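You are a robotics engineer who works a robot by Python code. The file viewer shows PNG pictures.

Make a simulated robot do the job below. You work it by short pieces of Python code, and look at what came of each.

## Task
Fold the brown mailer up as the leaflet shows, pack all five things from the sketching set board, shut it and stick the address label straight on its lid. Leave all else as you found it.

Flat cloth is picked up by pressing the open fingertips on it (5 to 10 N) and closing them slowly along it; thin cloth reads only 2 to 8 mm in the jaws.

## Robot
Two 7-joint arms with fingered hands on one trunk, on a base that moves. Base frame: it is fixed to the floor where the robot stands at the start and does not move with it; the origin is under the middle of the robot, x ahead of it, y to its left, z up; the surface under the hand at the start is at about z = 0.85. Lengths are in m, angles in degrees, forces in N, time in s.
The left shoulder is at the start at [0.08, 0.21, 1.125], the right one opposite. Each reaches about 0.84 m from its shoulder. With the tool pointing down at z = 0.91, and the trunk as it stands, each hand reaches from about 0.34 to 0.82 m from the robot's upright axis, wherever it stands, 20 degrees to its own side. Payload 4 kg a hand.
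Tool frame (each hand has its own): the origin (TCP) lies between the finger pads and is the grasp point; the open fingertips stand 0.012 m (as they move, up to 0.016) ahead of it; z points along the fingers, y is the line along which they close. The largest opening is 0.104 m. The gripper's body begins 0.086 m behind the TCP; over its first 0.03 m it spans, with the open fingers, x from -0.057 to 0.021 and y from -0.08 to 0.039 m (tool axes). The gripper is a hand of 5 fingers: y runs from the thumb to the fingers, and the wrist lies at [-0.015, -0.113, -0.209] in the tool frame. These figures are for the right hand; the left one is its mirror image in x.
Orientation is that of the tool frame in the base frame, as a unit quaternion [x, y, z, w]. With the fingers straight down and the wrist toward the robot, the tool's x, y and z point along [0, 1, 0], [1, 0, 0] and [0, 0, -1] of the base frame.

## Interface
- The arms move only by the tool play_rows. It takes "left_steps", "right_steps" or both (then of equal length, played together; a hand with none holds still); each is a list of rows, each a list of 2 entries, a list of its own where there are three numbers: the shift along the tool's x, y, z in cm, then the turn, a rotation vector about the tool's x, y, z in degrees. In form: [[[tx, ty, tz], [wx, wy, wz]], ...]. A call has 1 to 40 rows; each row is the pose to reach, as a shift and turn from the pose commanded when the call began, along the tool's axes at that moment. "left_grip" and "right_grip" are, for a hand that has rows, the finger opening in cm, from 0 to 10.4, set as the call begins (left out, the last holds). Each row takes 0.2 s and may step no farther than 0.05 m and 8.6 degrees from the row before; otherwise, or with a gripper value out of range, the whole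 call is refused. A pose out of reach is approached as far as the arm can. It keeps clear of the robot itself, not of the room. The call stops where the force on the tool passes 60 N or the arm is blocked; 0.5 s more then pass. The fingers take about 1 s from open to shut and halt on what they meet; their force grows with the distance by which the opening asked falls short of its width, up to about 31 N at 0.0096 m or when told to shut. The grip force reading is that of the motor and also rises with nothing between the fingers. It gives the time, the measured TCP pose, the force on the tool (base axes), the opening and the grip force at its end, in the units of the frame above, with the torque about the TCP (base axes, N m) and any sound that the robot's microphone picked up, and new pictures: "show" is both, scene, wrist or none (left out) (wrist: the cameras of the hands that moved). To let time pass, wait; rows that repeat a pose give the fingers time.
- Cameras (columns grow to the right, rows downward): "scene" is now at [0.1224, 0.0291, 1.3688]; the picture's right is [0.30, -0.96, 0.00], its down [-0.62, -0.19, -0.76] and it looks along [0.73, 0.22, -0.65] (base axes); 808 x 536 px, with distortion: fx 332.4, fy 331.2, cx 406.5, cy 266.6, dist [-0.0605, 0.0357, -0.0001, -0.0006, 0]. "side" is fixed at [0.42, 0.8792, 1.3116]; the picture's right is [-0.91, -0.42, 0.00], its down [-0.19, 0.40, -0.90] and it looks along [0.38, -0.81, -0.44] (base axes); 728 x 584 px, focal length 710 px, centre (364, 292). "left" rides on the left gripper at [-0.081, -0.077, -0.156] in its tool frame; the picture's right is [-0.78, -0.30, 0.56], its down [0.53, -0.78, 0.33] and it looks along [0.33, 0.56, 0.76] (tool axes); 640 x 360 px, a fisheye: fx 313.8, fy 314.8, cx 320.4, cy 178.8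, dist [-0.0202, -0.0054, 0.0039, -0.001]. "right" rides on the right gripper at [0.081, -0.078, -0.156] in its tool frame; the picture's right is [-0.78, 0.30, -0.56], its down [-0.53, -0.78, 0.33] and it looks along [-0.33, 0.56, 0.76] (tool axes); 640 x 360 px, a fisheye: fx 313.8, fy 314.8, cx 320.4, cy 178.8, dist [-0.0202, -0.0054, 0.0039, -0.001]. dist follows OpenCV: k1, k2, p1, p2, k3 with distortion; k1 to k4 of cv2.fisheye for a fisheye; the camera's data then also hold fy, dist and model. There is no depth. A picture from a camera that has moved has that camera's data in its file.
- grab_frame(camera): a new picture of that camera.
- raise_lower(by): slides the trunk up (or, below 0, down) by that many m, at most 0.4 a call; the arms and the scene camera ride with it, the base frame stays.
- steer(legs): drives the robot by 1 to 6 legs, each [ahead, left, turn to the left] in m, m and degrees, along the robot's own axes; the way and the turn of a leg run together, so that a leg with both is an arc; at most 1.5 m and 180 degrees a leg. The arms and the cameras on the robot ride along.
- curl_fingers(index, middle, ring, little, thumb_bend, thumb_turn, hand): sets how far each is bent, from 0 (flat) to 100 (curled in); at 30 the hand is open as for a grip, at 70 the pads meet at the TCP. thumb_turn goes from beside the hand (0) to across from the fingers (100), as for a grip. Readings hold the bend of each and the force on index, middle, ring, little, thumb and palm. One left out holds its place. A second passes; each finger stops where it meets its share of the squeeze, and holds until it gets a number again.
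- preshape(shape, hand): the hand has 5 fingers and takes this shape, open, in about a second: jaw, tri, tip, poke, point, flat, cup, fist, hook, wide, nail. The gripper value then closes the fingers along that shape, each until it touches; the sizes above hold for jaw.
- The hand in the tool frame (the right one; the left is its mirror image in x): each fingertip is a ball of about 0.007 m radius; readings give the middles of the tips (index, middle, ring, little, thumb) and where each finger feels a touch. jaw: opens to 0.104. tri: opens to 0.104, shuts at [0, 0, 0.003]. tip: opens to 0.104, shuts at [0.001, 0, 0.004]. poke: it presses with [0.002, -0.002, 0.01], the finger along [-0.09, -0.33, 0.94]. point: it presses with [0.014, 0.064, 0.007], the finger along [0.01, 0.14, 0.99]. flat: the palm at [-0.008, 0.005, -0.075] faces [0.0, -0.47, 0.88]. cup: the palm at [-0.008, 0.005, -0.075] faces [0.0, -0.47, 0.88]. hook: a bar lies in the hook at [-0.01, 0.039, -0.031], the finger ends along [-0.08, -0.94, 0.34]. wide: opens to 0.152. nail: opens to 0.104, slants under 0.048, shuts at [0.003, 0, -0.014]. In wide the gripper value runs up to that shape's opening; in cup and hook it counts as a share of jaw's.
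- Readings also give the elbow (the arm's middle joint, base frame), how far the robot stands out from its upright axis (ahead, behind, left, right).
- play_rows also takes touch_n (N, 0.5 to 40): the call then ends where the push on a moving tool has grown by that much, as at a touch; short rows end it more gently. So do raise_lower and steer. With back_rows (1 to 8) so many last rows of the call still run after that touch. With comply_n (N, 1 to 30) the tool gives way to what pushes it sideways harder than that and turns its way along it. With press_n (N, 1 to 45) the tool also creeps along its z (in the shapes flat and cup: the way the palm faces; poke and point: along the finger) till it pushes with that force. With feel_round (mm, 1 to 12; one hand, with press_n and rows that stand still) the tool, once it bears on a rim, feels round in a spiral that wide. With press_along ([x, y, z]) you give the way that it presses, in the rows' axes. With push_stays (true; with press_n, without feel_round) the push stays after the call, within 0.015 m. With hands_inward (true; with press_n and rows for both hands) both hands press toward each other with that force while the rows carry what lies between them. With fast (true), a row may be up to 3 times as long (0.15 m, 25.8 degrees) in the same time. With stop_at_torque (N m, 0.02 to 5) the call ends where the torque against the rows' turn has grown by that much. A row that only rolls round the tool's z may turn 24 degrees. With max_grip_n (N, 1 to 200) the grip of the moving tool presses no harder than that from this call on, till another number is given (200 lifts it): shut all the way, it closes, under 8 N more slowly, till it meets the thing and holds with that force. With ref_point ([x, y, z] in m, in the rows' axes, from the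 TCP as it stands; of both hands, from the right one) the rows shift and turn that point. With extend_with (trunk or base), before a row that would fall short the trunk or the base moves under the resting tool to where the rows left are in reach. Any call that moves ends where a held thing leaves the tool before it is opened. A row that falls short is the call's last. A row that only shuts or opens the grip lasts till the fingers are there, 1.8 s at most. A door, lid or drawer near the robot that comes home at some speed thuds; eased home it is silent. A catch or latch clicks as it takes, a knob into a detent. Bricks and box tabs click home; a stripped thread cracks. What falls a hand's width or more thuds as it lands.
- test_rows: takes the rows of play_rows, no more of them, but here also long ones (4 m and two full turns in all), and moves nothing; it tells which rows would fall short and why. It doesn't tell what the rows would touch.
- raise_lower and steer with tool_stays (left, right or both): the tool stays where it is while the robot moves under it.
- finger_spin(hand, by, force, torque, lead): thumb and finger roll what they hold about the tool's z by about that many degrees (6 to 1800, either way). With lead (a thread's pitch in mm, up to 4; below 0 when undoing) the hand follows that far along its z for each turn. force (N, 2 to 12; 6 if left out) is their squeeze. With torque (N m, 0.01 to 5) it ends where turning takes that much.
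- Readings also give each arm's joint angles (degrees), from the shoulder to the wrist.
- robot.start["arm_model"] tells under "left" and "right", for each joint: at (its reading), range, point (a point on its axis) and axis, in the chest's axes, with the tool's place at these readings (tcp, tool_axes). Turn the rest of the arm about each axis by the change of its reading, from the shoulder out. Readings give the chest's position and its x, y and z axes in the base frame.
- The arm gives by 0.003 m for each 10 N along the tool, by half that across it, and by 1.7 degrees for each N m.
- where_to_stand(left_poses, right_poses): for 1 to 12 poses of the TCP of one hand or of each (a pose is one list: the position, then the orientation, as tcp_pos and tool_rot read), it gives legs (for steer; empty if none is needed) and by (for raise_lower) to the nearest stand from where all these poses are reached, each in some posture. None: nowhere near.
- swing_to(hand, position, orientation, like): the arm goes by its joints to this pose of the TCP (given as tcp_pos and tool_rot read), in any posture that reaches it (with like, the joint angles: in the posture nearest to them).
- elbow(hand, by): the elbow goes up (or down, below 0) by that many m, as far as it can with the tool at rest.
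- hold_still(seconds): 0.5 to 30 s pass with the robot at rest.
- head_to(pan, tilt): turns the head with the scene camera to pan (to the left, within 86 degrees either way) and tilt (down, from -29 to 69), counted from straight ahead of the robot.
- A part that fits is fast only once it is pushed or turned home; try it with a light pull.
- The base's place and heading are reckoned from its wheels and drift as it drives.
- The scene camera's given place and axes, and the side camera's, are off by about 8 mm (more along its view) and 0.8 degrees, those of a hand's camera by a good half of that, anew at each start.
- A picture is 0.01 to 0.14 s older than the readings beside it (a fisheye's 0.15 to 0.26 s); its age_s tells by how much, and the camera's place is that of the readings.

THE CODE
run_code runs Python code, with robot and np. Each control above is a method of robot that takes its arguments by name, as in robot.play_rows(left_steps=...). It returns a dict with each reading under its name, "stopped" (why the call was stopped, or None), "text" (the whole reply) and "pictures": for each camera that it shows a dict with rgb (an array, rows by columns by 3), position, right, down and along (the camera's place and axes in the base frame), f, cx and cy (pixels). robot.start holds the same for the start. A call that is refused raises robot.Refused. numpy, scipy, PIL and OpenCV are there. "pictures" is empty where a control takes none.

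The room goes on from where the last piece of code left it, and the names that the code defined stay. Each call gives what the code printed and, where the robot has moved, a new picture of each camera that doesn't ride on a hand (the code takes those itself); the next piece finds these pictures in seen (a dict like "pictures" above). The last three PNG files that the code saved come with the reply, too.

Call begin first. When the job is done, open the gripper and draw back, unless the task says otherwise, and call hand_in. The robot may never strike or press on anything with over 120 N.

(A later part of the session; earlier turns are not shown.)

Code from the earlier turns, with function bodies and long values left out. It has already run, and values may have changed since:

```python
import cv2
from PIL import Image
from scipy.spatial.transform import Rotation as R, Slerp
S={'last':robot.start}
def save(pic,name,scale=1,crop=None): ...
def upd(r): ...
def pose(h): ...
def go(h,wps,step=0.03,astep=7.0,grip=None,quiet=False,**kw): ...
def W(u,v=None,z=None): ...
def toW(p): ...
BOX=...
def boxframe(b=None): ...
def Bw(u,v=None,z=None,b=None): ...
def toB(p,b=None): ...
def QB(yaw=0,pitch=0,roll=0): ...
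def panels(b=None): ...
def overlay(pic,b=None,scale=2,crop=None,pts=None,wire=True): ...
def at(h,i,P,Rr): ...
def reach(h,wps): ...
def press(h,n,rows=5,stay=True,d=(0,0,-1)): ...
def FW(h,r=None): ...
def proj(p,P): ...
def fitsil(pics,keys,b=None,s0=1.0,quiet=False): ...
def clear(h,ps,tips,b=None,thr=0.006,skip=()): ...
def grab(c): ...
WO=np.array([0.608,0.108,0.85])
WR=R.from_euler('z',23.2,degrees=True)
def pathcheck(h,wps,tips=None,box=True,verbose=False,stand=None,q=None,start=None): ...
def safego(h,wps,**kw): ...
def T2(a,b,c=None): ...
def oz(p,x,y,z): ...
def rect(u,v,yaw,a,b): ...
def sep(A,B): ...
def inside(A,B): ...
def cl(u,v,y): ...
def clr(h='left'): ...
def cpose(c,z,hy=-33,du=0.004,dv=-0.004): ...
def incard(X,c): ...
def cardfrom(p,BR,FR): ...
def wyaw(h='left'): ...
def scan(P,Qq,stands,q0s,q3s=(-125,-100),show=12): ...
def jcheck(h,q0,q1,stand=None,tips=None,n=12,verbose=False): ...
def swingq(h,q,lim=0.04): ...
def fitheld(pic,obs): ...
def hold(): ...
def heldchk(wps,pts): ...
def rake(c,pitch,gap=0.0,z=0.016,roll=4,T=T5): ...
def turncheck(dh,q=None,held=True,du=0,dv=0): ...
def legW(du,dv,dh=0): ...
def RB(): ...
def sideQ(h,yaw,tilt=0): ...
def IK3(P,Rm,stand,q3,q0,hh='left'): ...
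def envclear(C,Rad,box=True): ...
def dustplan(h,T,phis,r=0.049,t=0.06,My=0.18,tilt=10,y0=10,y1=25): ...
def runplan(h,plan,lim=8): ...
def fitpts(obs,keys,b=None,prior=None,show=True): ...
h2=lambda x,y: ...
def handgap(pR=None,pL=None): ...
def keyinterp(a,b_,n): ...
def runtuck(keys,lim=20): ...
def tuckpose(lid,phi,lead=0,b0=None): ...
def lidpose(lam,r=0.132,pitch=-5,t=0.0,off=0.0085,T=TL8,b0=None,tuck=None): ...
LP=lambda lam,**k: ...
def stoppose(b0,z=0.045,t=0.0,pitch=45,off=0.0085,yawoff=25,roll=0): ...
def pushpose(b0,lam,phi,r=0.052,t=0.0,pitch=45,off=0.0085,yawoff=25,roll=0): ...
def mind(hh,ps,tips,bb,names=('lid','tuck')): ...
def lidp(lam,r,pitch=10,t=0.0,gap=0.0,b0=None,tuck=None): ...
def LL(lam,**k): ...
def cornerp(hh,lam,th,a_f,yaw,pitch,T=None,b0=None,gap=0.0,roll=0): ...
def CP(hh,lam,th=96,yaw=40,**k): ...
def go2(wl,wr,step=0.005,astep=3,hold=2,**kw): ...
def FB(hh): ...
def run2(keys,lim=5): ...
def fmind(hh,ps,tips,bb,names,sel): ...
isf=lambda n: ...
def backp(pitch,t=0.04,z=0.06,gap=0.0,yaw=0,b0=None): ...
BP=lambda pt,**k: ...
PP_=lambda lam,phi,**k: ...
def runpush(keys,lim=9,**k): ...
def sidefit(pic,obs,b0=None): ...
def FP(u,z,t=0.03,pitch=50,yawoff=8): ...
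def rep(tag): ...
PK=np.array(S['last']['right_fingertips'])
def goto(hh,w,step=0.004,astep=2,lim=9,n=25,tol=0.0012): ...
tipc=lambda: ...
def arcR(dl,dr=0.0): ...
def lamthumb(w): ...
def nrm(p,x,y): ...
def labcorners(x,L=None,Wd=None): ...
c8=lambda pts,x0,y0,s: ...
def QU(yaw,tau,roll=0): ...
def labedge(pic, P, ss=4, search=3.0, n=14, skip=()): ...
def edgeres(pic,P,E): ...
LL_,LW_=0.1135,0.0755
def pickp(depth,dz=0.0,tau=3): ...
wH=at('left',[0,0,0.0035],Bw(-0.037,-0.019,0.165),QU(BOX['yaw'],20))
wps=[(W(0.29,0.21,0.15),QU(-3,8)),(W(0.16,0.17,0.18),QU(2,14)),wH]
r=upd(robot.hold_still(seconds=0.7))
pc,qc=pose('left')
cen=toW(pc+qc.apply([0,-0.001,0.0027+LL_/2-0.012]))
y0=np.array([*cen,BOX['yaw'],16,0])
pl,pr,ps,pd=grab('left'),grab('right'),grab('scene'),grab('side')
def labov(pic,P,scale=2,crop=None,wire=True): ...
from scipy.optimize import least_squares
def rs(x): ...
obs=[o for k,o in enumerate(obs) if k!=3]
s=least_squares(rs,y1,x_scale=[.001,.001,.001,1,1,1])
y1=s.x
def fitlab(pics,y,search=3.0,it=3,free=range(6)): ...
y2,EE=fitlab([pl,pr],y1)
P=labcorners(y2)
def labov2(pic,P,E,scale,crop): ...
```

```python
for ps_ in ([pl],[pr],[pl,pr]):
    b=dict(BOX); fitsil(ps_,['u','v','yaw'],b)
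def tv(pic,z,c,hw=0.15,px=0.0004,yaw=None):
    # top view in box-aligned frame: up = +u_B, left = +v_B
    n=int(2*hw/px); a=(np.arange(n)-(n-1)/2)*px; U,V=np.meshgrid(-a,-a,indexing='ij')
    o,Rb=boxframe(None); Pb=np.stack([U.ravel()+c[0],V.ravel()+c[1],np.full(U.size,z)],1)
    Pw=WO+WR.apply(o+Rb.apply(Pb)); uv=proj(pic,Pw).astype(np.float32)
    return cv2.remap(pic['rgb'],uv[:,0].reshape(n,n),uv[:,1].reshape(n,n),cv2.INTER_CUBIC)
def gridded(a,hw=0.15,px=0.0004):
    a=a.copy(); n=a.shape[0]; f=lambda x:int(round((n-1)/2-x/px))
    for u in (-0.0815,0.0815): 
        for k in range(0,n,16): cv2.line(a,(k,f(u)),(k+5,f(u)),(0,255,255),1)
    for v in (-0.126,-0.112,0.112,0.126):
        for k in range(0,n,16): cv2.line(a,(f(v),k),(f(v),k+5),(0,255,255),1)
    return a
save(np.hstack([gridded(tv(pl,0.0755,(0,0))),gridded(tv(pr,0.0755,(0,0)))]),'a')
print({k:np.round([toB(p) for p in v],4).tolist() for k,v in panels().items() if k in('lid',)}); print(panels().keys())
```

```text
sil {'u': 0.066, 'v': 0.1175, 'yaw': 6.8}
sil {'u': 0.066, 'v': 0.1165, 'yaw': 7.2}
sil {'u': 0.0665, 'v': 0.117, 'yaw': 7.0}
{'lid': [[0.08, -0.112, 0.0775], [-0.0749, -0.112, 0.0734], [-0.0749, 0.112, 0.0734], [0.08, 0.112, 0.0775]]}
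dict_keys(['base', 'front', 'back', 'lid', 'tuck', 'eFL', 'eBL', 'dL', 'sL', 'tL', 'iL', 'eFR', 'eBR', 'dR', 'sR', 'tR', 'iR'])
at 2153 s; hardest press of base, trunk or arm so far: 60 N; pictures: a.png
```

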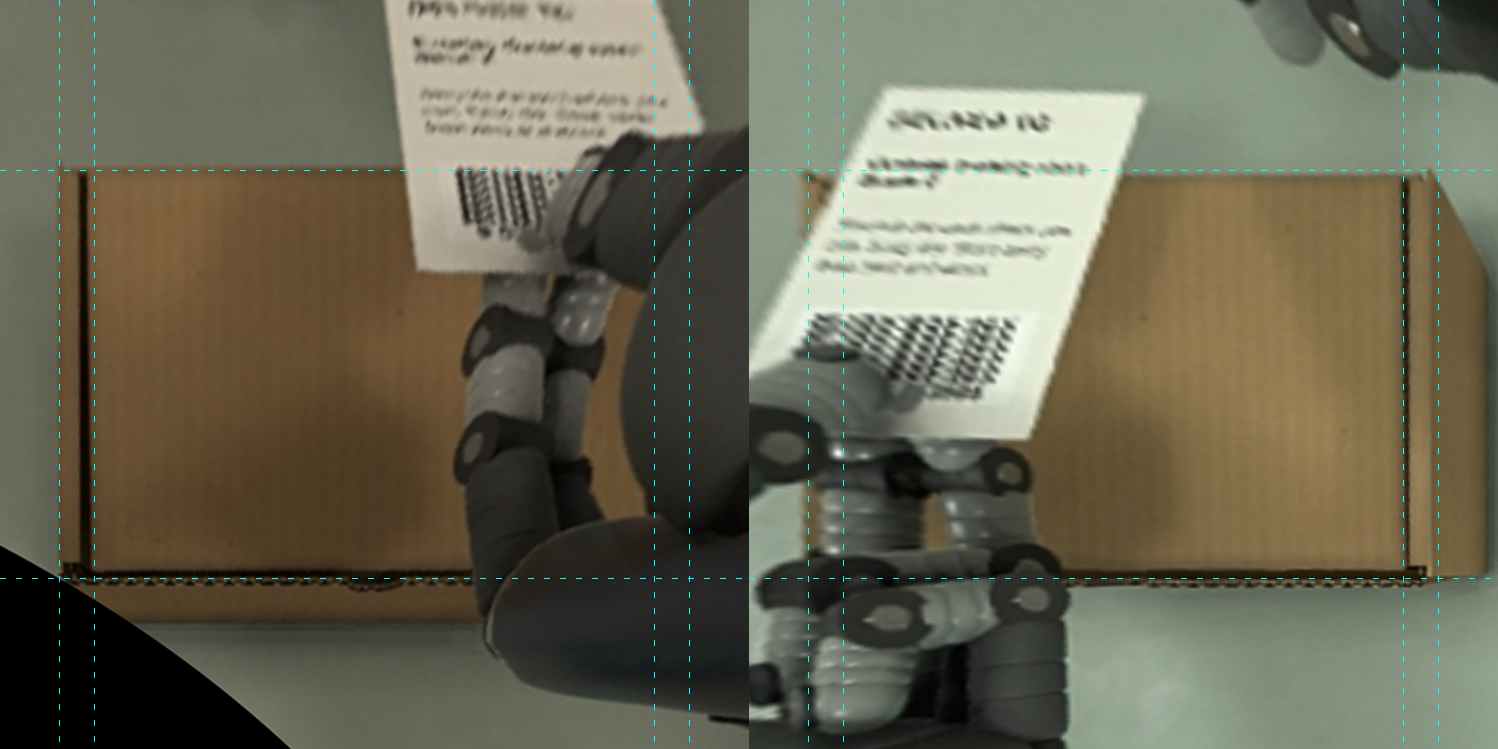

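```python
BOX.update(u=0.0665,v=0.117,yaw=7.0)
ylab=np.array([0.0772,0.0945,0.1545,6.4,15.85,0.75])
pL,qL=pose('left'); Rl=WR*R.from_euler('ZYX',ylab[3:],degrees=True)
LT_p=qL.inv().apply(W(ylab[:3])-pL); LT_R=qL.inv()*Rl
print('label in tool',np.round(LT_p,4),np.round(LT_R.as_matrix(),3))
print('near edge mid in tool',np.round(LT_p+LT_R.apply([-LL_/2,0,0]),4))
def labpose(far,tilt):
    Rl=WR*R.from_euler('ZYX',[BOX['yaw'],tilt,0],degrees=True); c=Bw(far)-Rl.apply([LL_/2,0,0]); q=Rl*LT_R.inv(); return (c-q.apply(LT_p),q)
def labnow():
    p,q=pose('left'); c=toW(p+q.apply(LT_p)); e=(WR.inv()*q*LT_R).as_euler('ZYX',degrees=True); return np.r_[c,e]
print(S['last']['text'])
```

```text
label in tool [ 0.003  -0.0066  0.048 ] [[ 0.015 -1.     0.022]
 [-0.073 -0.023 -0.997]
 [ 0.997  0.013 -0.074]]
near edge mid in tool [ 0.0021 -0.0025 -0.0086]
time_s: 2153.3
left_tcp_pos: [0.6031, 0.1976, 1.0147]
left_tool_rot: [0.711, -0.407, 0.287, -0.496]
left_ft_force: [0.3, -0.4, 0.6]
left_mean force: [0.24, 0.02, -0.25]
left_ft_torque: [-0.01, 0.0, -0.01]
left_grip_width: 0.0001
left_finger_force: 7.0
left_shape: tri
left_bend: [70.0, 70.0, 100.0, 100.0, 70.0, 100.0]
left_finger forces: [2.6, 2.7, 0.0, 0.0, 5.2, 0.1]
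left_fingertips: [[-0.0091, 0.0049, 0.0043], [0.0087, 0.0048, 0.0044], [0.0249, -0.004, -0.0657], [0.0369, -0.0053, -0.0716], [0.0004, -0.0065, 0.0033]]
left_touch: [[-0.0095, 0.0, 0.0034], [0.0081, -0.0001, 0.0033], -, -, [0.0006, -0.0013, 0.0031]]
left_joint angles: [8.8, 80.1, -81.7, 95.9, 47.3, -100.7, -89.7]
left_elbow: [0.3674, 0.3816, 1.1474]
right_tcp_pos: [0.7329, 0.1371, 1.0346]
right_tool_rot: [0.049, 0.977, 0.194, -0.079]
right_ft_force: [-0.4, 0.0, -0.8]
right_mean force: [-0.05, -0.26, -0.07]
right_ft_torque: [0.01, -0.01, 0.01]
right_grip_width: 0.0003
right_finger_force: 0.1
right_shape: poke
right_bend: [71.0, 93.0, 95.0, 96.0, 100.0, 100.0]
right_finger forces: [0.1, 0.0, 0.1, 0.1, 0.0, 0.1]
right_fingertips: [[0.0015, 0.0001, 0.0037], [-0.0096, -0.0037, -0.0474], [-0.0244, -0.0075, -0.0553], [-0.038, -0.0085, -0.0617], [0.0061, -0.0044, -0.0412]]
right_joint angles: [33.1, 81.6, -77.8, 55.4, 127.0, -60.7, -52.0]
right_elbow: [0.5434, -0.255, 1.1533]
trunk travel left (down, up): [-0.575, 0.265]
robot x, y, heading: [0.1195, -0.0011, 19.8]
stands out: [0.695, 0.27, 0.332, 0.458]
chest position: [0.1194, 0.0012, 1.1992]
chest axes: [[0.9412, 0.338, -0.0033], [-0.338, 0.9412, 0.0007], [0.0033, 0.0005, 1.0]]
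head pan, tilt: [3.0, 44.9]
hardest press of base, trunk or arm so far: 60 N
stops so far: 1
at 2153 s; hardest press of base, trunk or arm so far: 60 N; pictures: none, as the robot has not moved
```

```python
tipsL=S['last']['left_fingertips']
for tilt in (16,18,20,22):
    T=labpose([0.0585,-0.019,0.078],tilt); print(tilt,np.round(toB(T[0]),4),clear('left',T,tipsL,thr=0.03))
T=labpose([0.0585,-0.019,0.078],20)
back=lambda T,du,dz:(T[0]+WR.apply(R.from_euler('z',BOX['yaw'],degrees=True).apply([du,0,dz])),T[1])
print(reach('left',[T,back(T,-0.03,0.005),back(T,-0.06,0.03),back(T,-0.06,0.08)]))
```

```text
16 [-0.0434 -0.0168  0.1039] ['front/middle1:2', 'lid/middle2:7', 'tuck/middle2:7']
18 [-0.0424 -0.0168  0.1075] ['front/middle1:7', 'lid/middle2:12', 'tuck/middle2:12']
20 [-0.0414 -0.0168  0.111 ] ['front/middle1:12', 'lid/middle2:16', 'tuck/middle2:17']
22 [-0.0401 -0.0168  0.1144] ['front/middle1:17', 'lid/middle2:20', 'tuck/middle2:21']
True
at 2153 s; hardest press of base, trunk or arm so far: 60 N; pictures: scene, side
```

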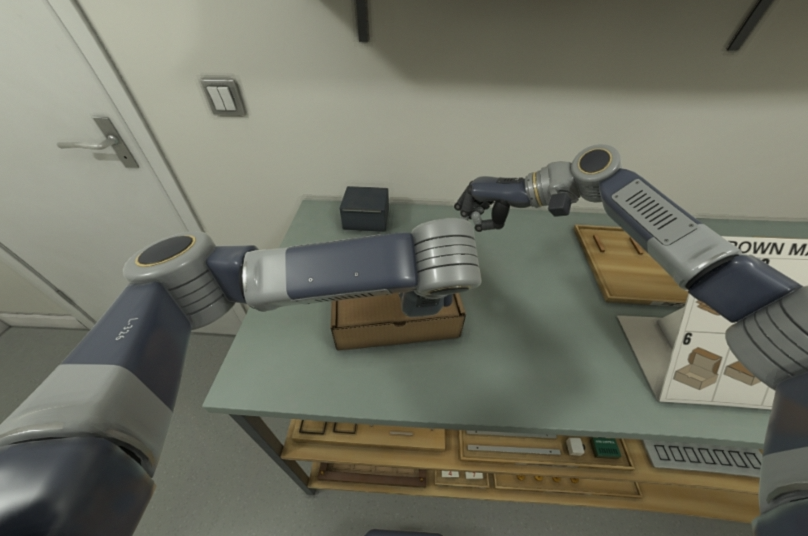

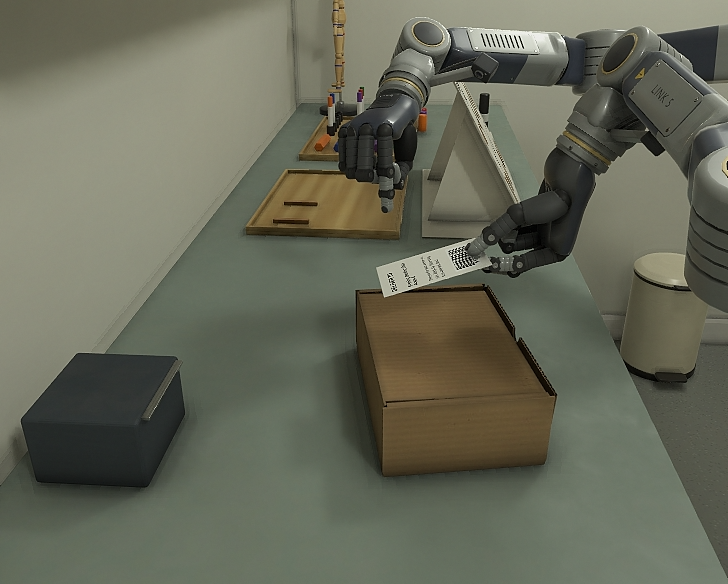

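```python
T0=labpose([0.0585,-0.019,0.088],20)
m,q,e=pathcheck('left',[T0,T,back(T,-0.03,0.005),back(T,-0.06,0.03)],box=False)
m,q,e=pathcheck('left',[T0,T],box=False)
if abs(q[5])<112:
    r=goto('left',T0,step=0.006,astep=1.5); upd(robot.hold_still(seconds=0.6))
    print(np.round(S['last']['left_joint angles']),S['last']['left_finger forces'],np.round(FW('left'),2))
    pl,pr=grab('left'),grab('right'); yn=labnow(); print('pred',np.round(yn,4))
    ya,_=fitlab([pl],yn,search=4); yb,_=fitlab([pr],yn,search=4)
    save(labov(pl,labcorners(ya)),'a'); save(labov(pr,labcorners(yb)),'b')
```

```text
path {} err 0.0 q [7, 76, -82, 104, 49, -106, -81] el [-0.12  0.34  0.27]
path {} err 0.0 q [11, 74, -85, 94, 46, -96, -90] el [-0.12  0.36  0.27]
[ 10.  76. -84.  94.  47. -97. -90.] [2.9, 2.8, 0.0, 0.0, 5.5, 0.0] [ 0.01 -0.07  0.33]
pred [ 0.0743  0.0978  0.1107  6.6712 19.976  -0.0096]
lab [ 0.0732  0.0999  0.1114  8.2337 19.9625  1.1569] n [[5, 8, 14, 14]] med 0.07
lab [ 0.0748  0.0961  0.1097  8.3859 20.0785  1.1195] n [[6, 14, 14, 13]] med 0.08
at 2156 s; hardest press of base, trunk or arm so far: 60 N; pictures: scene, side, a.png, b.png
```

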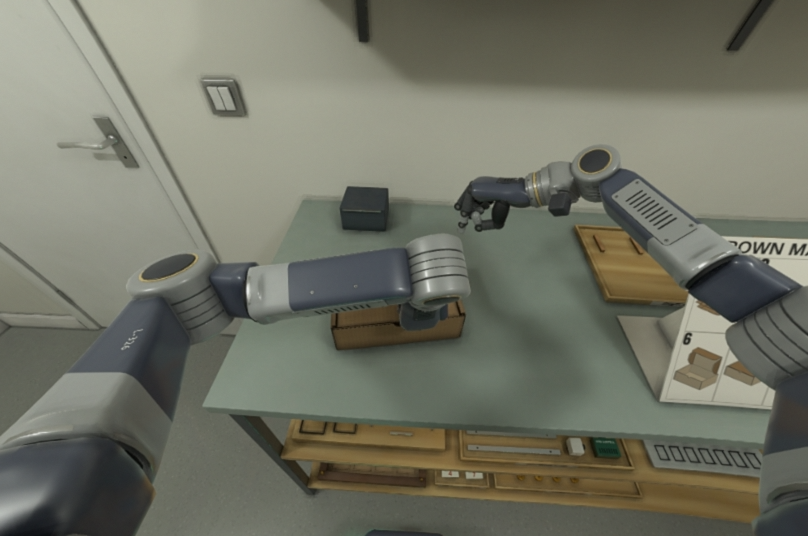

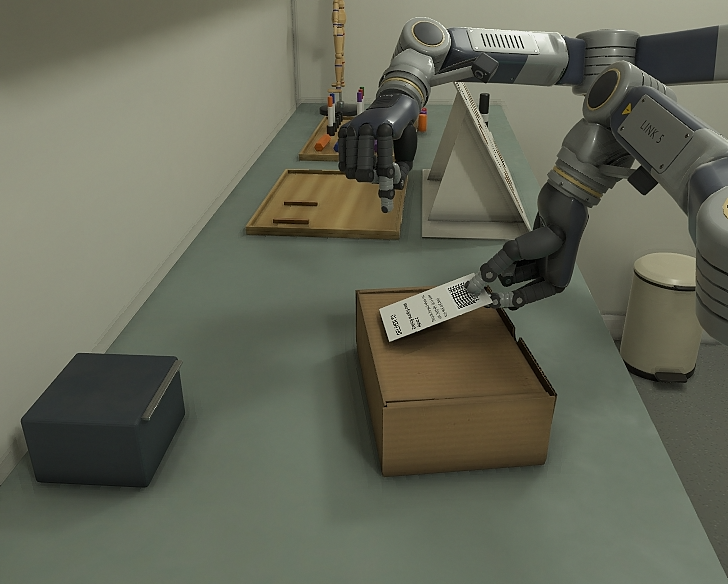

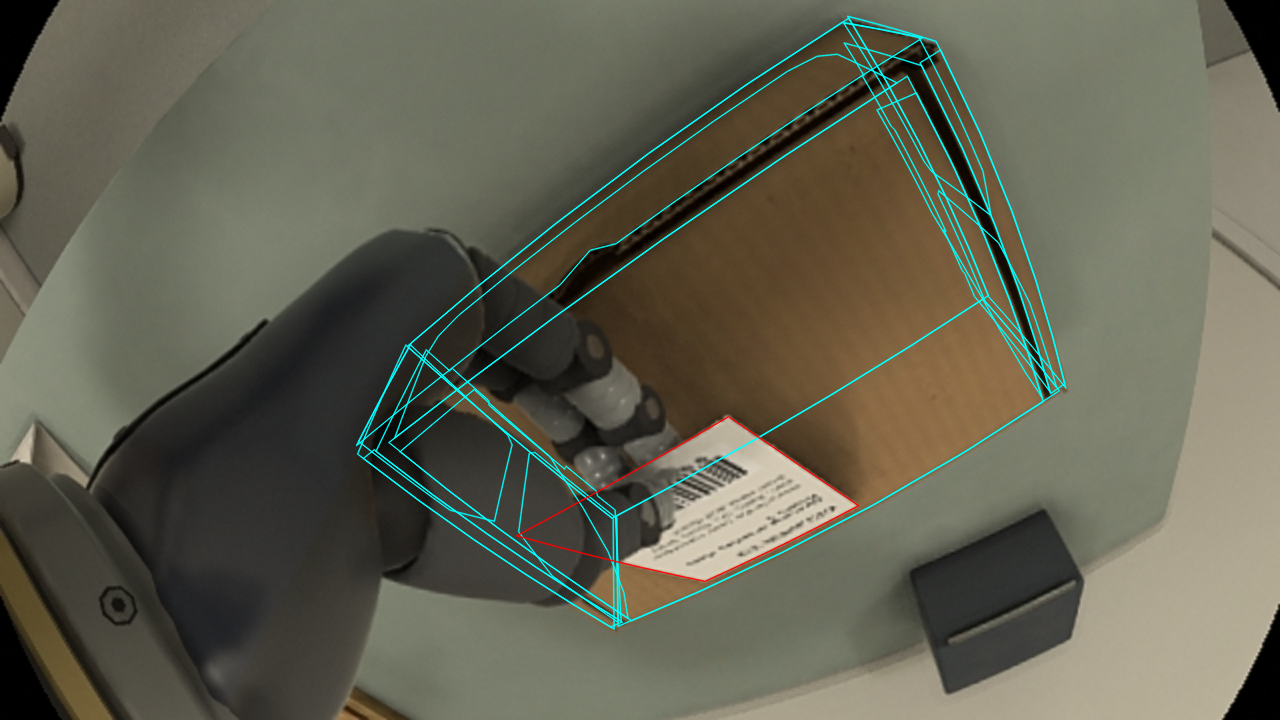

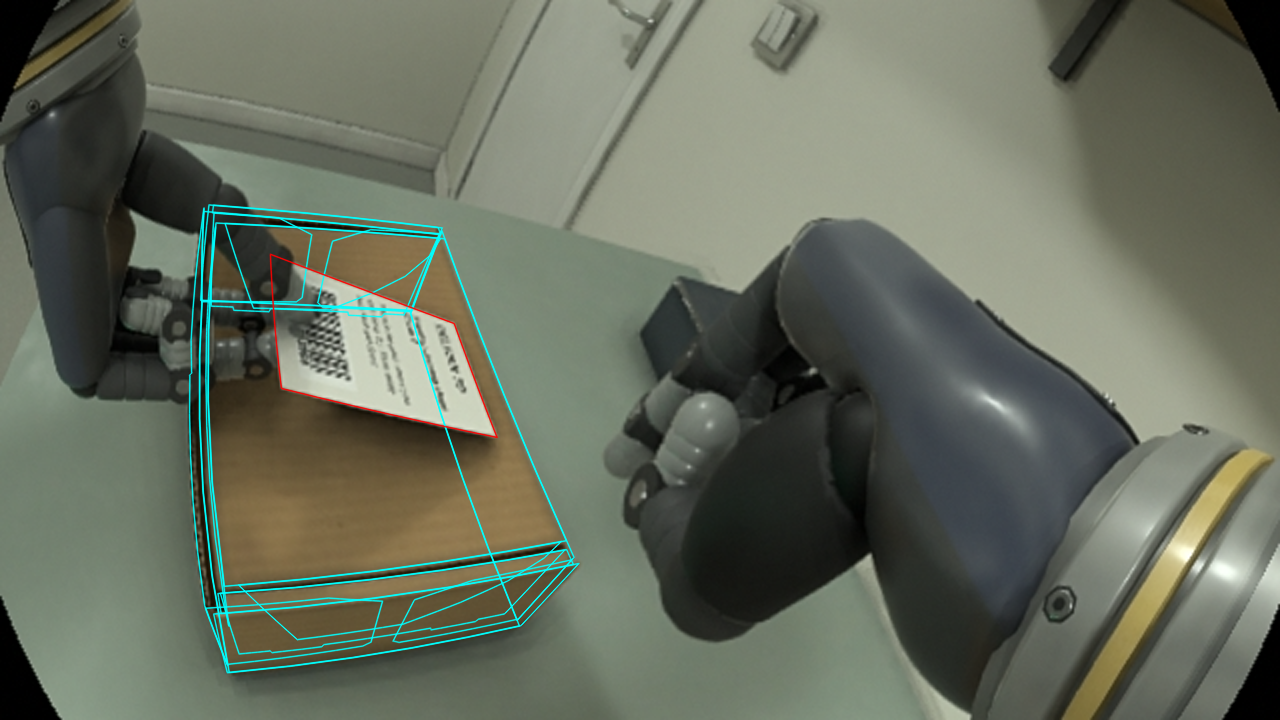

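```python
def setLT(y):
    global LT_p,LT_R
    pL,qL=pose('left'); LT_p=qL.inv().apply(W(y[:3])-pL); LT_R=qL.inv()*WR*R.from_euler('ZYX',y[3:],degrees=True)
def measure():
    global pl,pr,ya,yb
    pl,pr=grab('left'),grab('right'); yn=labnow(); print('pred',np.round(yn,4))
    ya,_=fitlab([pl],yn,search=4); yb,_=fitlab([pr],yn,search=4); y=(ya+yb)/2
    print('corners B',np.round([toB(p) for p in labcorners(y)],4).tolist()); return y
setLT((ya+yb)/2)
T0=labpose([0.0585,-0.019,0.083],20)
r=goto('left',T0,step=0.003,astep=0.7); upd(robot.hold_still(seconds=1.0))
print(np.round(S['last']['left_joint angles']),S['last']['left_finger forces'],np.round(FW('left'),2))
y=measure()
for p in (pl,pr):
    b=dict(BOX); fitsil([p],['u','v','yaw'],b)
save(np.hstack([gridded(tv(pl,0.0775,(0,0))),gridded(tv(pr,0.0775,(0,0)))]),'a')
```

```text
[ 12.  74. -84.  96.  46. -95. -90.] [2.8, 2.8, 0.0, 0.0, 5.6, 0.0] [ 0.   -0.17 -0.22]
pred [ 0.0751  0.0996  0.1039  7.3844 19.7352 -0.2151]
lab [ 0.0725  0.1006  0.1046  7.133  19.8253 -0.4705] n [[5, 8, 14, 14]] med 0.06
lab [ 0.0742  0.0976  0.1026  7.3225 19.8531 -0.3352] n [[6, 14, 14, 13]] med 0.06
corners B [[-0.049, 0.019, 0.1211], [-0.0485, -0.0565, 0.1216], [0.0582, -0.0561, 0.0831], [0.0578, 0.0194, 0.0826]]
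sil {'u': 0.067, 'v': 0.117, 'yaw': 7.0}
sil {'u': 0.0655, 'v': 0.116, 'yaw': 7.6}
at 2158 s; hardest press of base, trunk or arm so far: 60 N; pictures: scene, side, a.png
```

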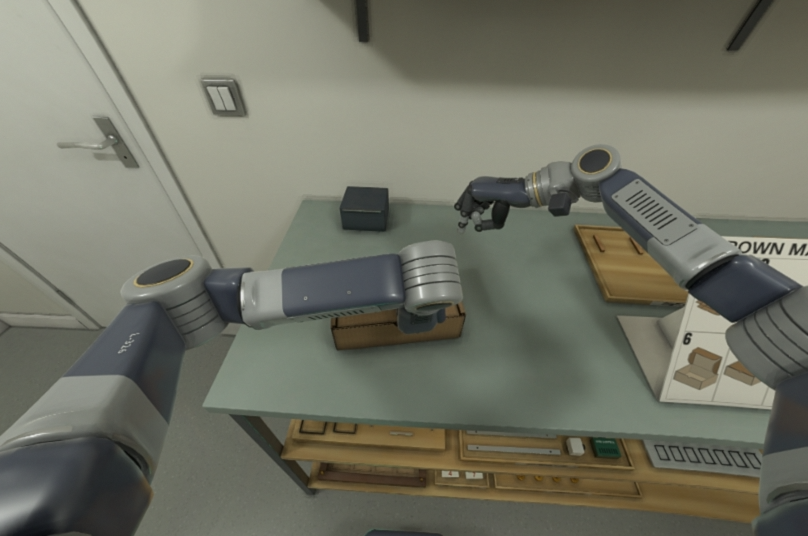

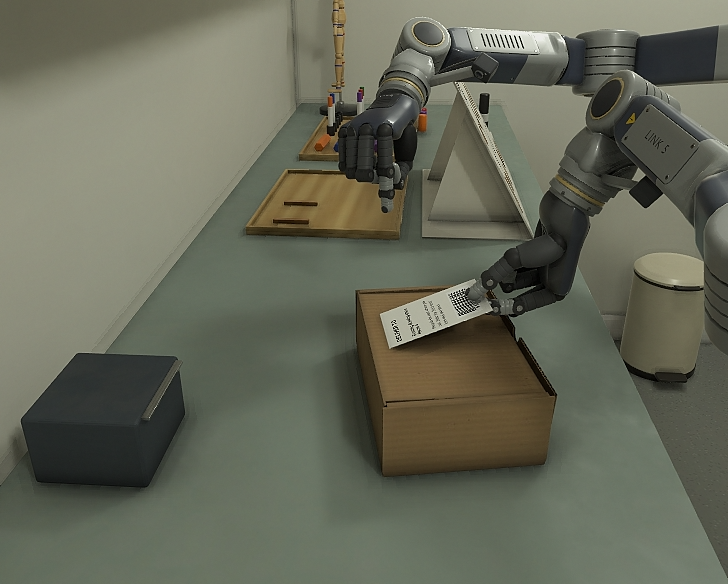

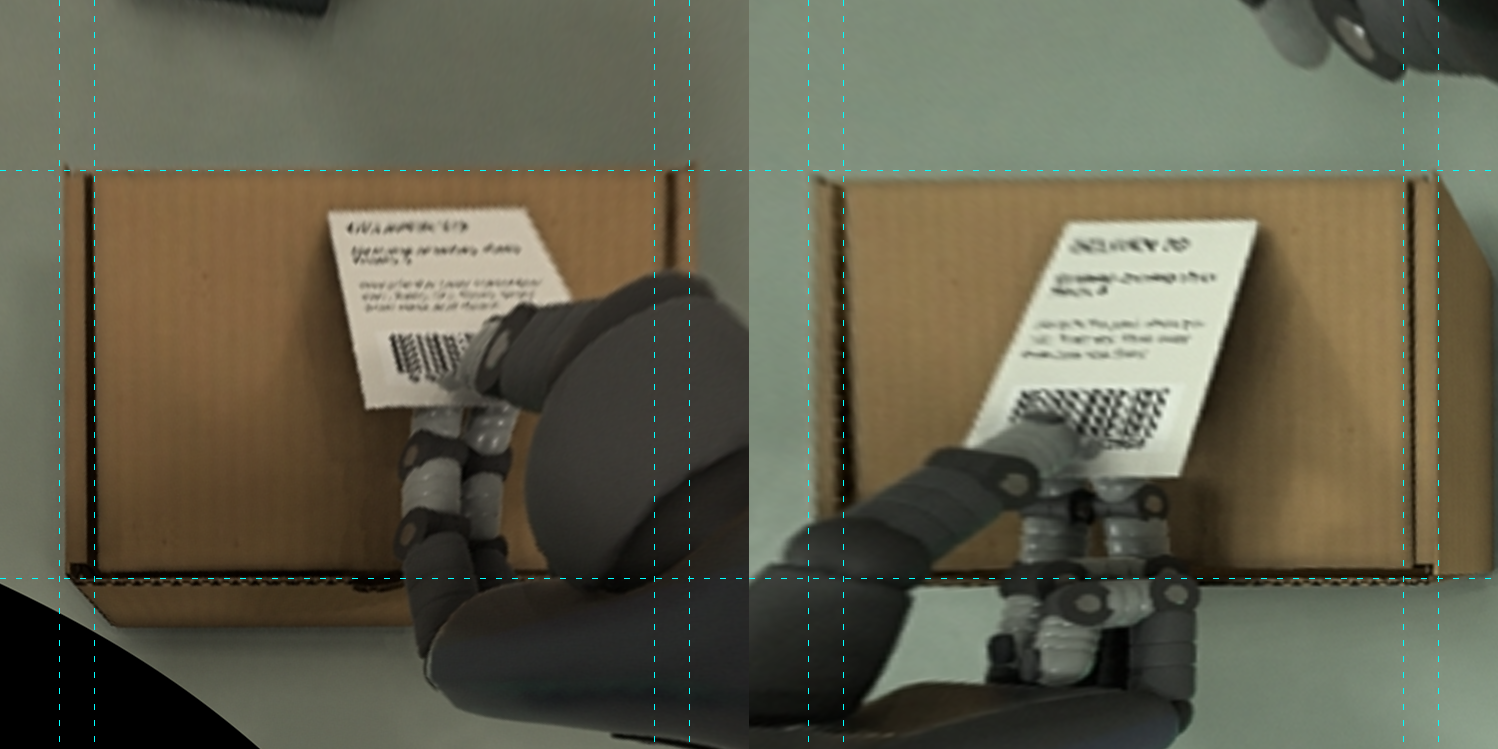

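```python
setLT(y)
BOX['yaw']=7.15
for zf in (0.079,0.0765,0.0745):
    T0=labpose([0.0585,-0.019,zf],20)
    r=goto('left',T0,step=0.001,astep=0.5); upd(robot.hold_still(seconds=0.8))
    print(zf,S['last']['left_finger forces'],np.round(FW('left'),2),S['last']['left_ft_torque'],S['last'].get('heard'))
    y=measure()
    if y[4]<labnow()[4]-0.5: break
save(np.hstack([gridded(tv(pl,0.0755,(0,0))),gridded(tv(pr,0.0755,(0,0)))]),'a'); save(grab('side'),'b',4,(340,240,590,420))
```

```text
0.079 [2.6, 2.8, 0.1, 0.0, 5.7, 0.0] [ 0.06 -0.12 -0.04] [0.0, -0.02, -0.05] None
pred [ 0.0734  0.0999  0.0991  6.9827 19.8979 -0.018 ]
lab [ 0.0699  0.1007  0.1029  4.7343 21.4543 -0.9856] n [[5, 7, 9, 14]] med 0.16
lab [ 0.0755  0.0971  0.1009  7.2087 18.4541  0.1549] n [[6, 14, 14, 13]] med 0.12
corners B [[-0.0488, 0.0201, 0.1195], [-0.0502, -0.0553, 0.12], [0.0565, -0.0575, 0.0813], [0.0579, 0.018, 0.0808]]
0.0765 [2.8, 2.8, 0.1, 0.0, 5.6, 0.0] [-0.28  0.23 -0.03] [0.02, 0.03, 0.02] None
pred [ 0.0741  0.099   0.0986  6.9827 19.8979 -0.018 ]
lab [ 0.0706  0.0994  0.1029  5.0668 21.0118 -1.3305] n [[5, 7, 8, 14]] med 0.1
lab [ 0.0761  0.0971  0.0991  7.5434 17.4843  0.372 ] n [[8, 14, 14, 13]] med 0.09
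corners B [[-0.0486, 0.0191, 0.1179], [-0.0495, -0.0564, 0.1185], [0.0576, -0.058, 0.0811], [0.0585, 0.0175, 0.0805]]
at 2161 s; hardest press of base, trunk or arm so far: 60 N; pictures: scene, side, a.png, b.png
```

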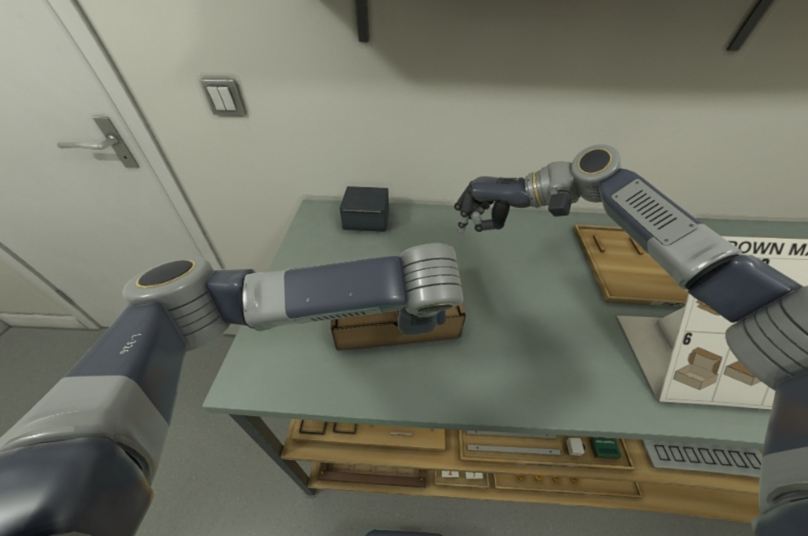

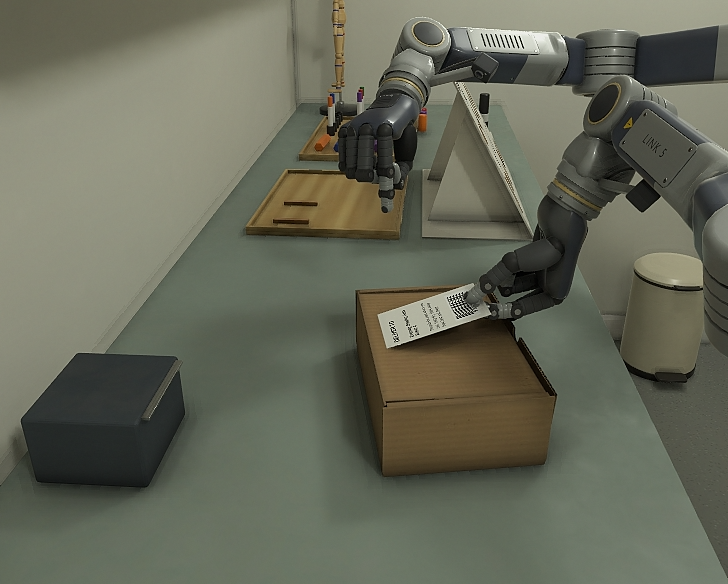

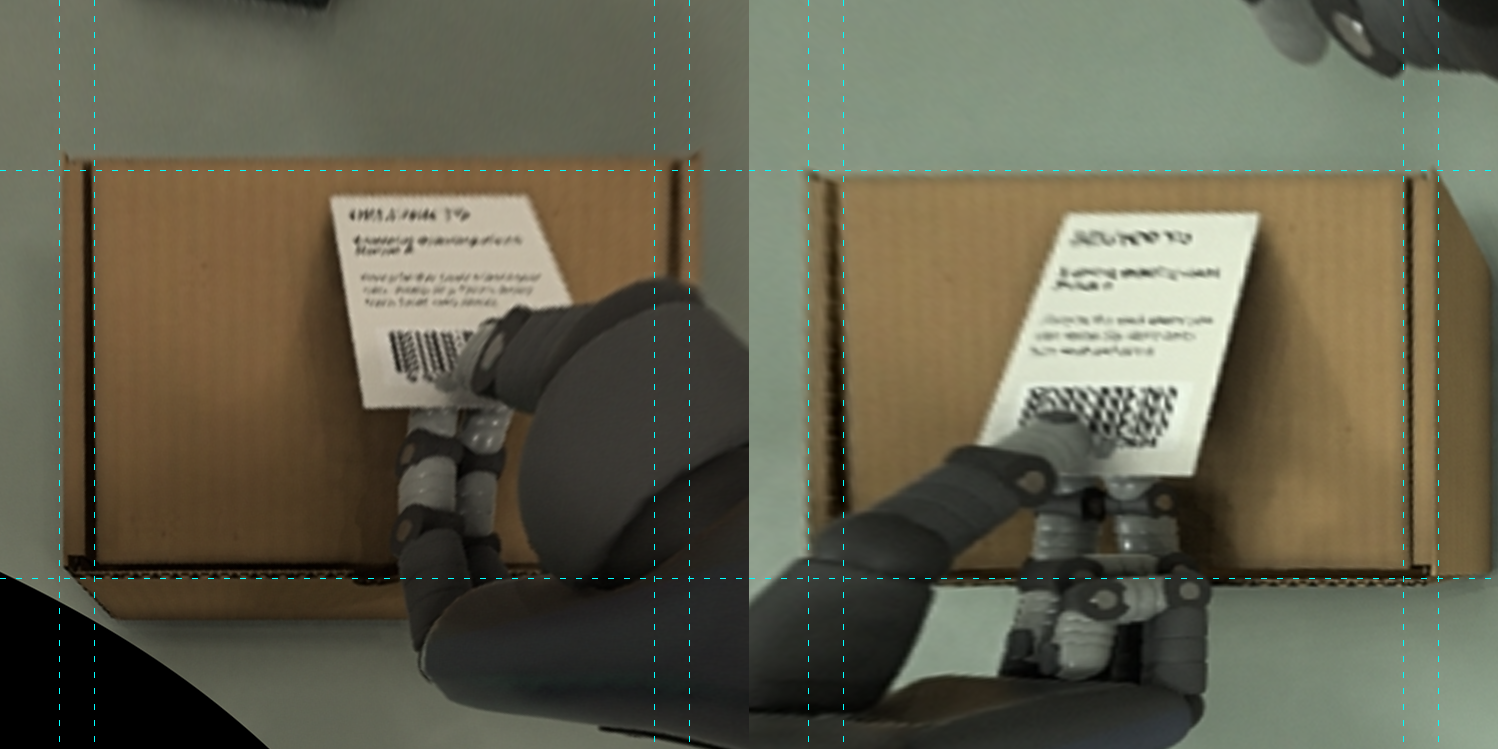

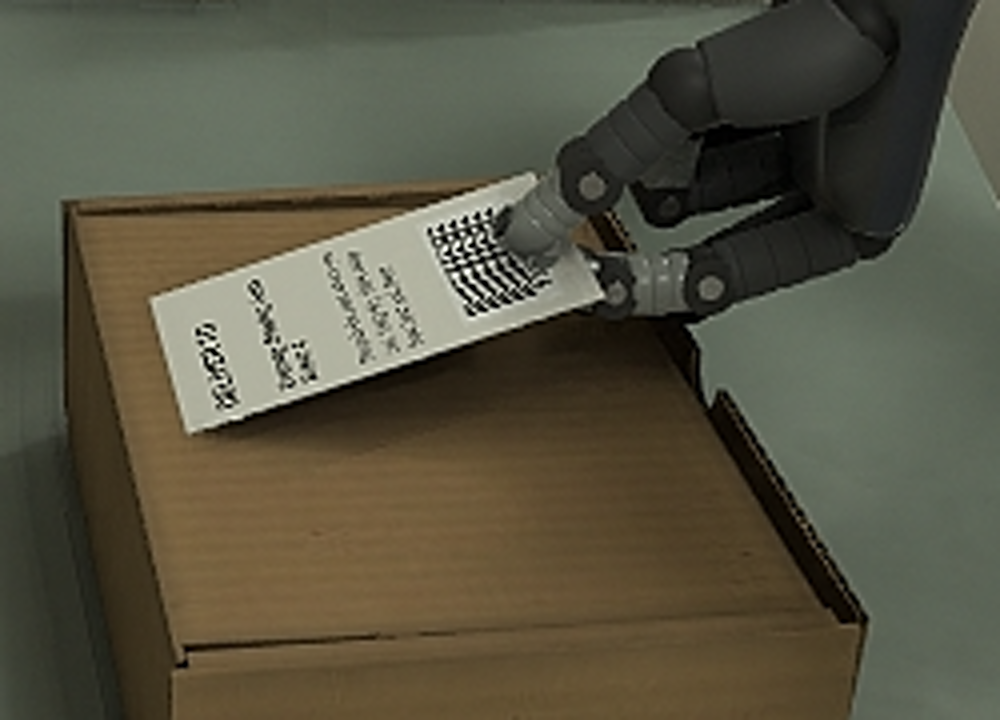

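```python
QR=QB(56,22,10)
A1=at('right',PK[0],Bw(0.047,-0.06,0.15),QR); A2=at('right',PK[0],Bw(0.047,-0.019,0.112),QR); A3=at('right',PK[0],Bw(0.047,-0.019,0.085),QR)
tipsR=S['last']['right_fingertips']
for A in (A1,A2,A3): print(handgap(pR=A),clear('right',A,tipsR,thr=0.025))
pathcheck('right',[A1,A2,A3],box=False)
safego('right',[A1,A2],box=False,step=0.012)
upd(robot.hold_still(seconds=0.5)); print(np.round(FW('right'),2),np.round(FW('left'),2))
pr=grab('right'); pl=grab('left'); save(pr,'a',2); save(pl,'b',2); save(grab('side'),'c',3,(300,150,620,420))
```

```text
(0.081, 'wrist', 'cam') []
(0.043, 'wrist', 'cam') []
(0.033, 'palm', 'cam') ['back/index3:24', 'lid/index3:-0']
path {} err 0.0 q [21, 72, -84, 55, 122, -44, -50] el [-0.17 -0.25  0.26]
path {} err 0.0 q [21, 75, -84, 57, 122, -45, -47] el [-0.17 -0.25  0.27]
 at [0.1165 0.1046 0.1153] [22, 75, -82, 58, 120, -45, -46]  
[ 0.04  0.07 -0.42] [-0.14 -0.09 -0.01]
at 2165 s; hardest press of base, trunk or arm so far: 60 N; pictures: scene, side, a.png, b.png, c.png
```

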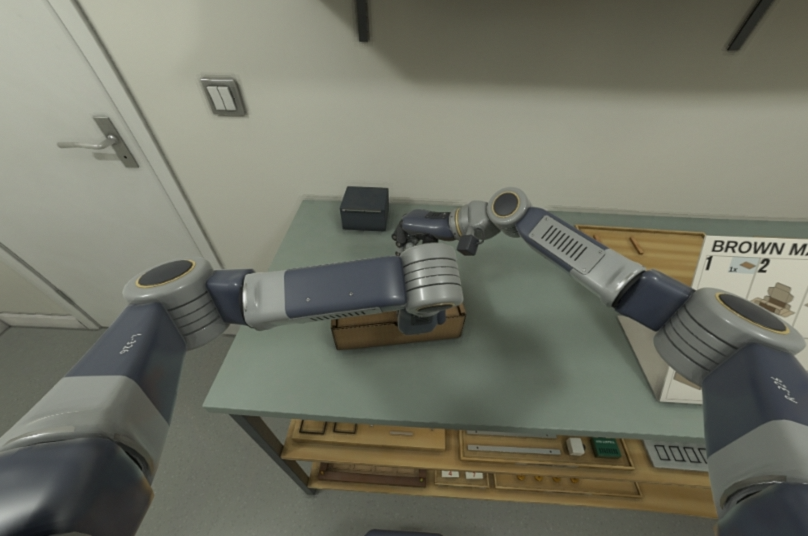

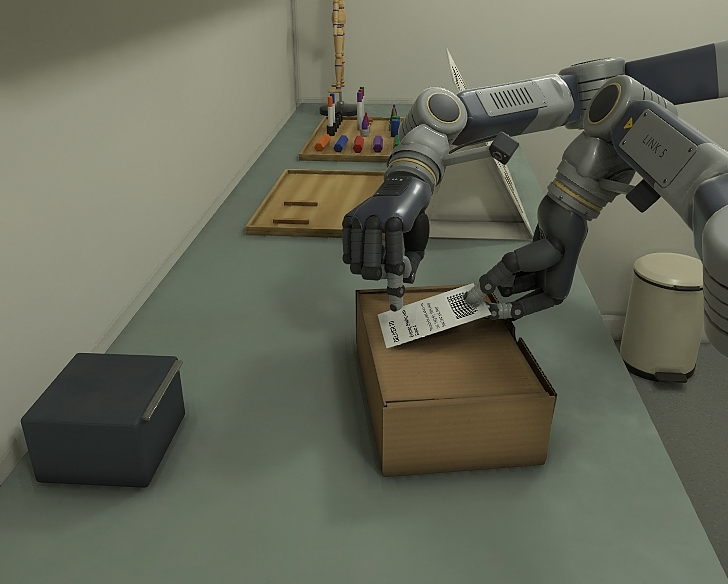

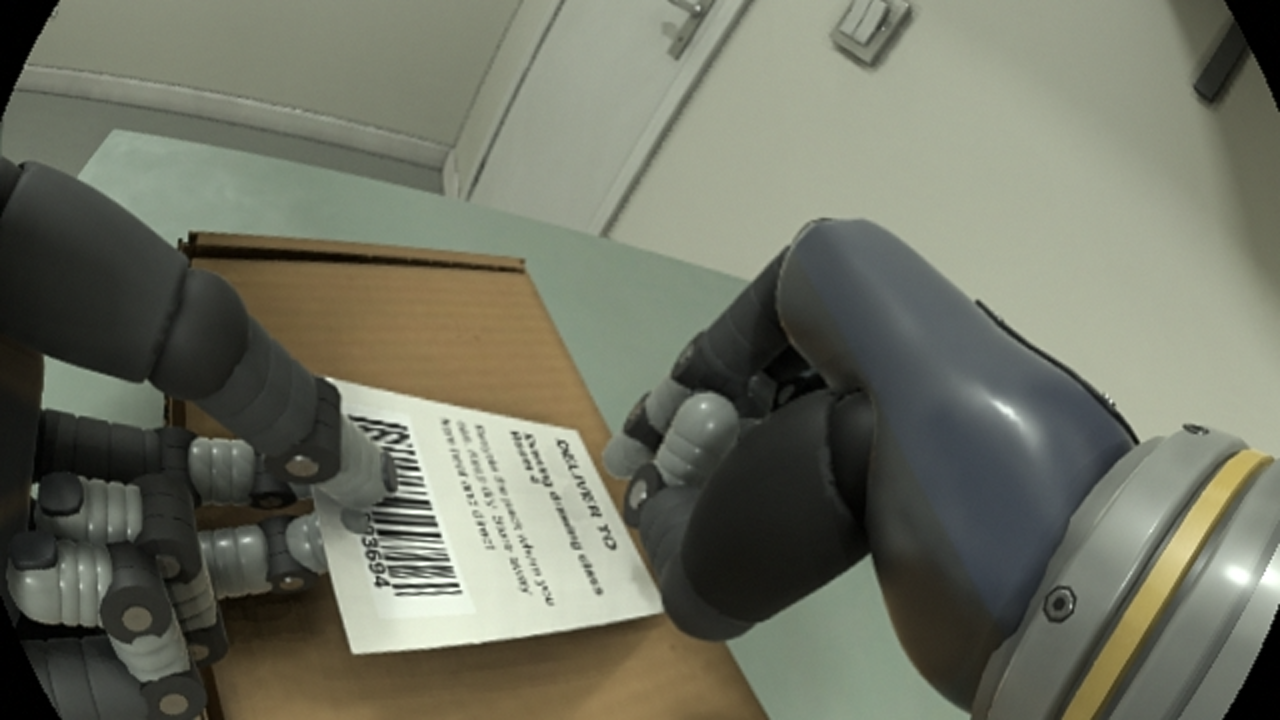

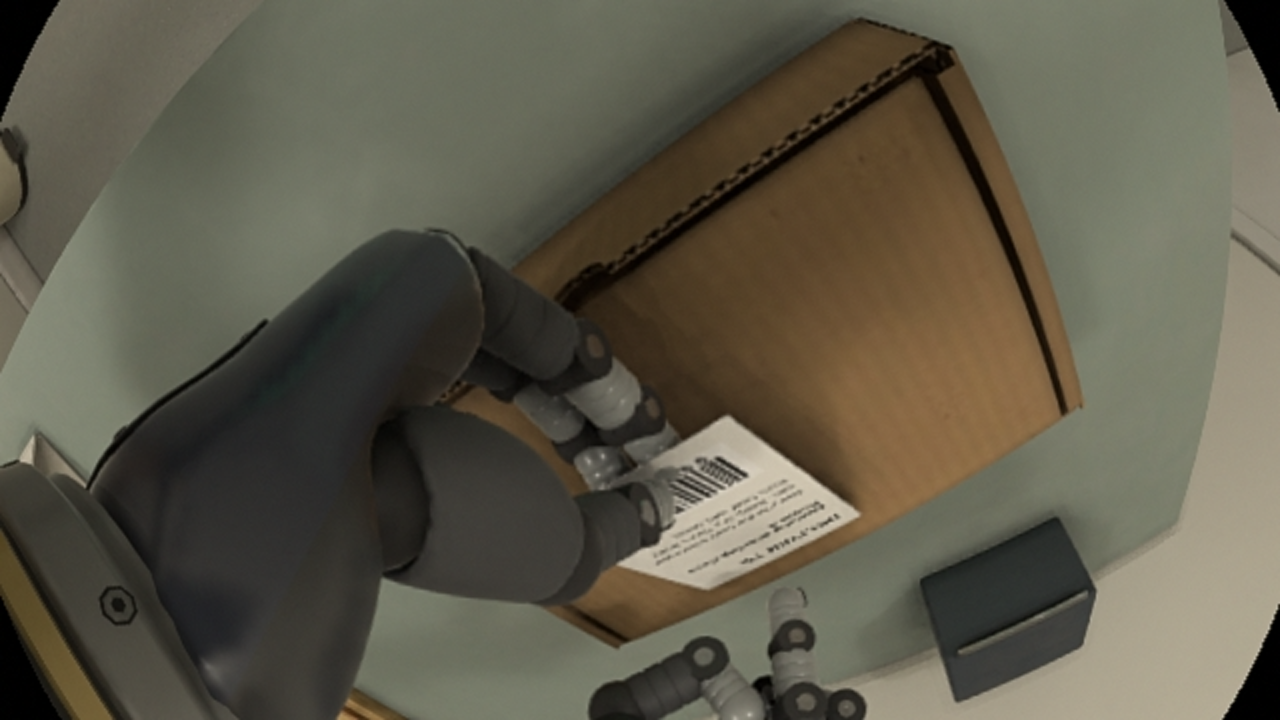

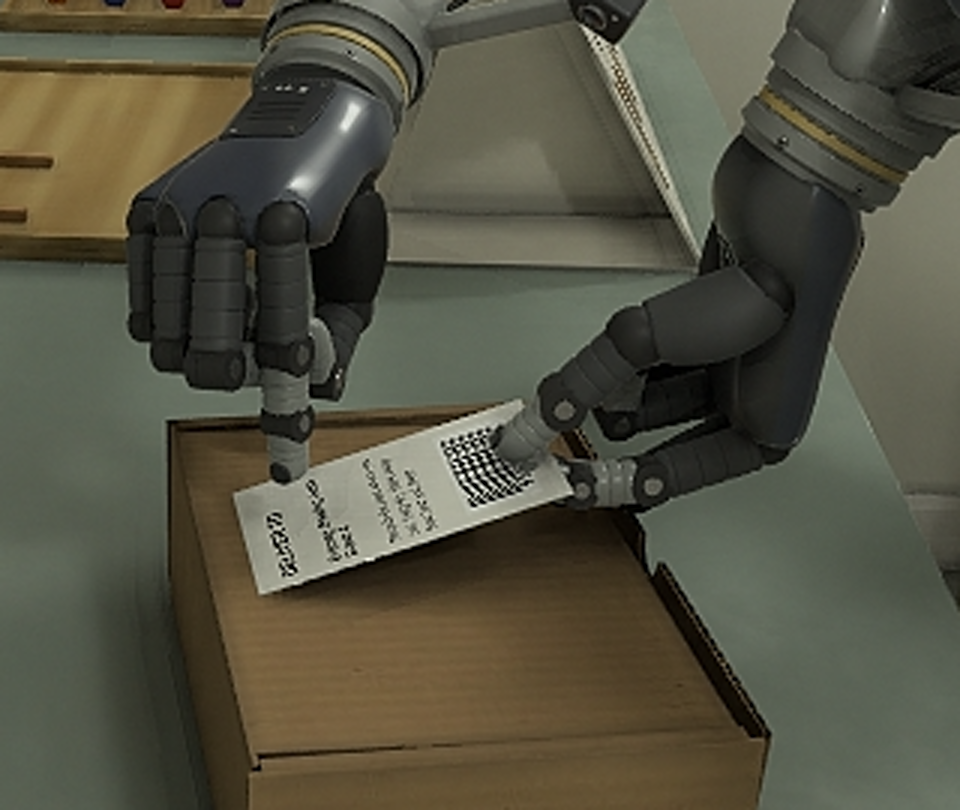

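```python
go('right',[at('right',PK[0],Bw(0.047,-0.019,0.097),QR)],step=0.004,quiet=True)
r=go('right',[at('right',PK[0],Bw(0.047,-0.019,0.086),QR)],step=0.0008,quiet=True,touch_n=1.0)
def tb(): 
    p,q=pose('right'); return np.round(toB(p+q.apply(S['last']['right_fingertips'][0])),4)
print(r['stopped'],tb(),np.round(FW('right'),2),r['right_finger forces'],r['right_touch'][0],r.get('heard'))
r=press('right',2.5,rows=8)
print(r['stopped'],tb(),np.round(FW('right'),2),r['right_finger forces'],r['right_touch'][0],r.get('heard'),'L',np.round(FW('left'),2),r['left_finger forces'])
pr=grab('right'); pl=grab('left'); save(np.hstack([gridded(tv(pl,0.080,(0,0))),gridded(tv(pr,0.080,(0,0)))]),'a'); save(grab('side'),'c',4,(340,240,590,420))
```

```text
stopped in row 14 (right hand): the force on the tool changed by as much as was asked; the commanded pose now lies on the row's line, as far along as the tool got [ 0.0511 -0.0181  0.089 ] [ 0.78 -0.22 -0.3 ] [0.5, 0.0, 0.0, 0.0, 0.2, 0.1] [0.0028, -0.0024, 0.0088] None
None [ 0.0515 -0.0178  0.0896] [ 0.29 -0.32  2.23] [1.9, 0.0, 0.0, 0.0, 0.1, 0.0] [0.0028, 0.001, 0.0093] None L [-0.24  0.15 -0.33] [2.8, 3.0, 0.1, 0.0, 5.5, 0.1]
at 2171 s; hardest press of base, trunk or arm so far: 60 N; pictures: scene, side, a.png, c.png
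```

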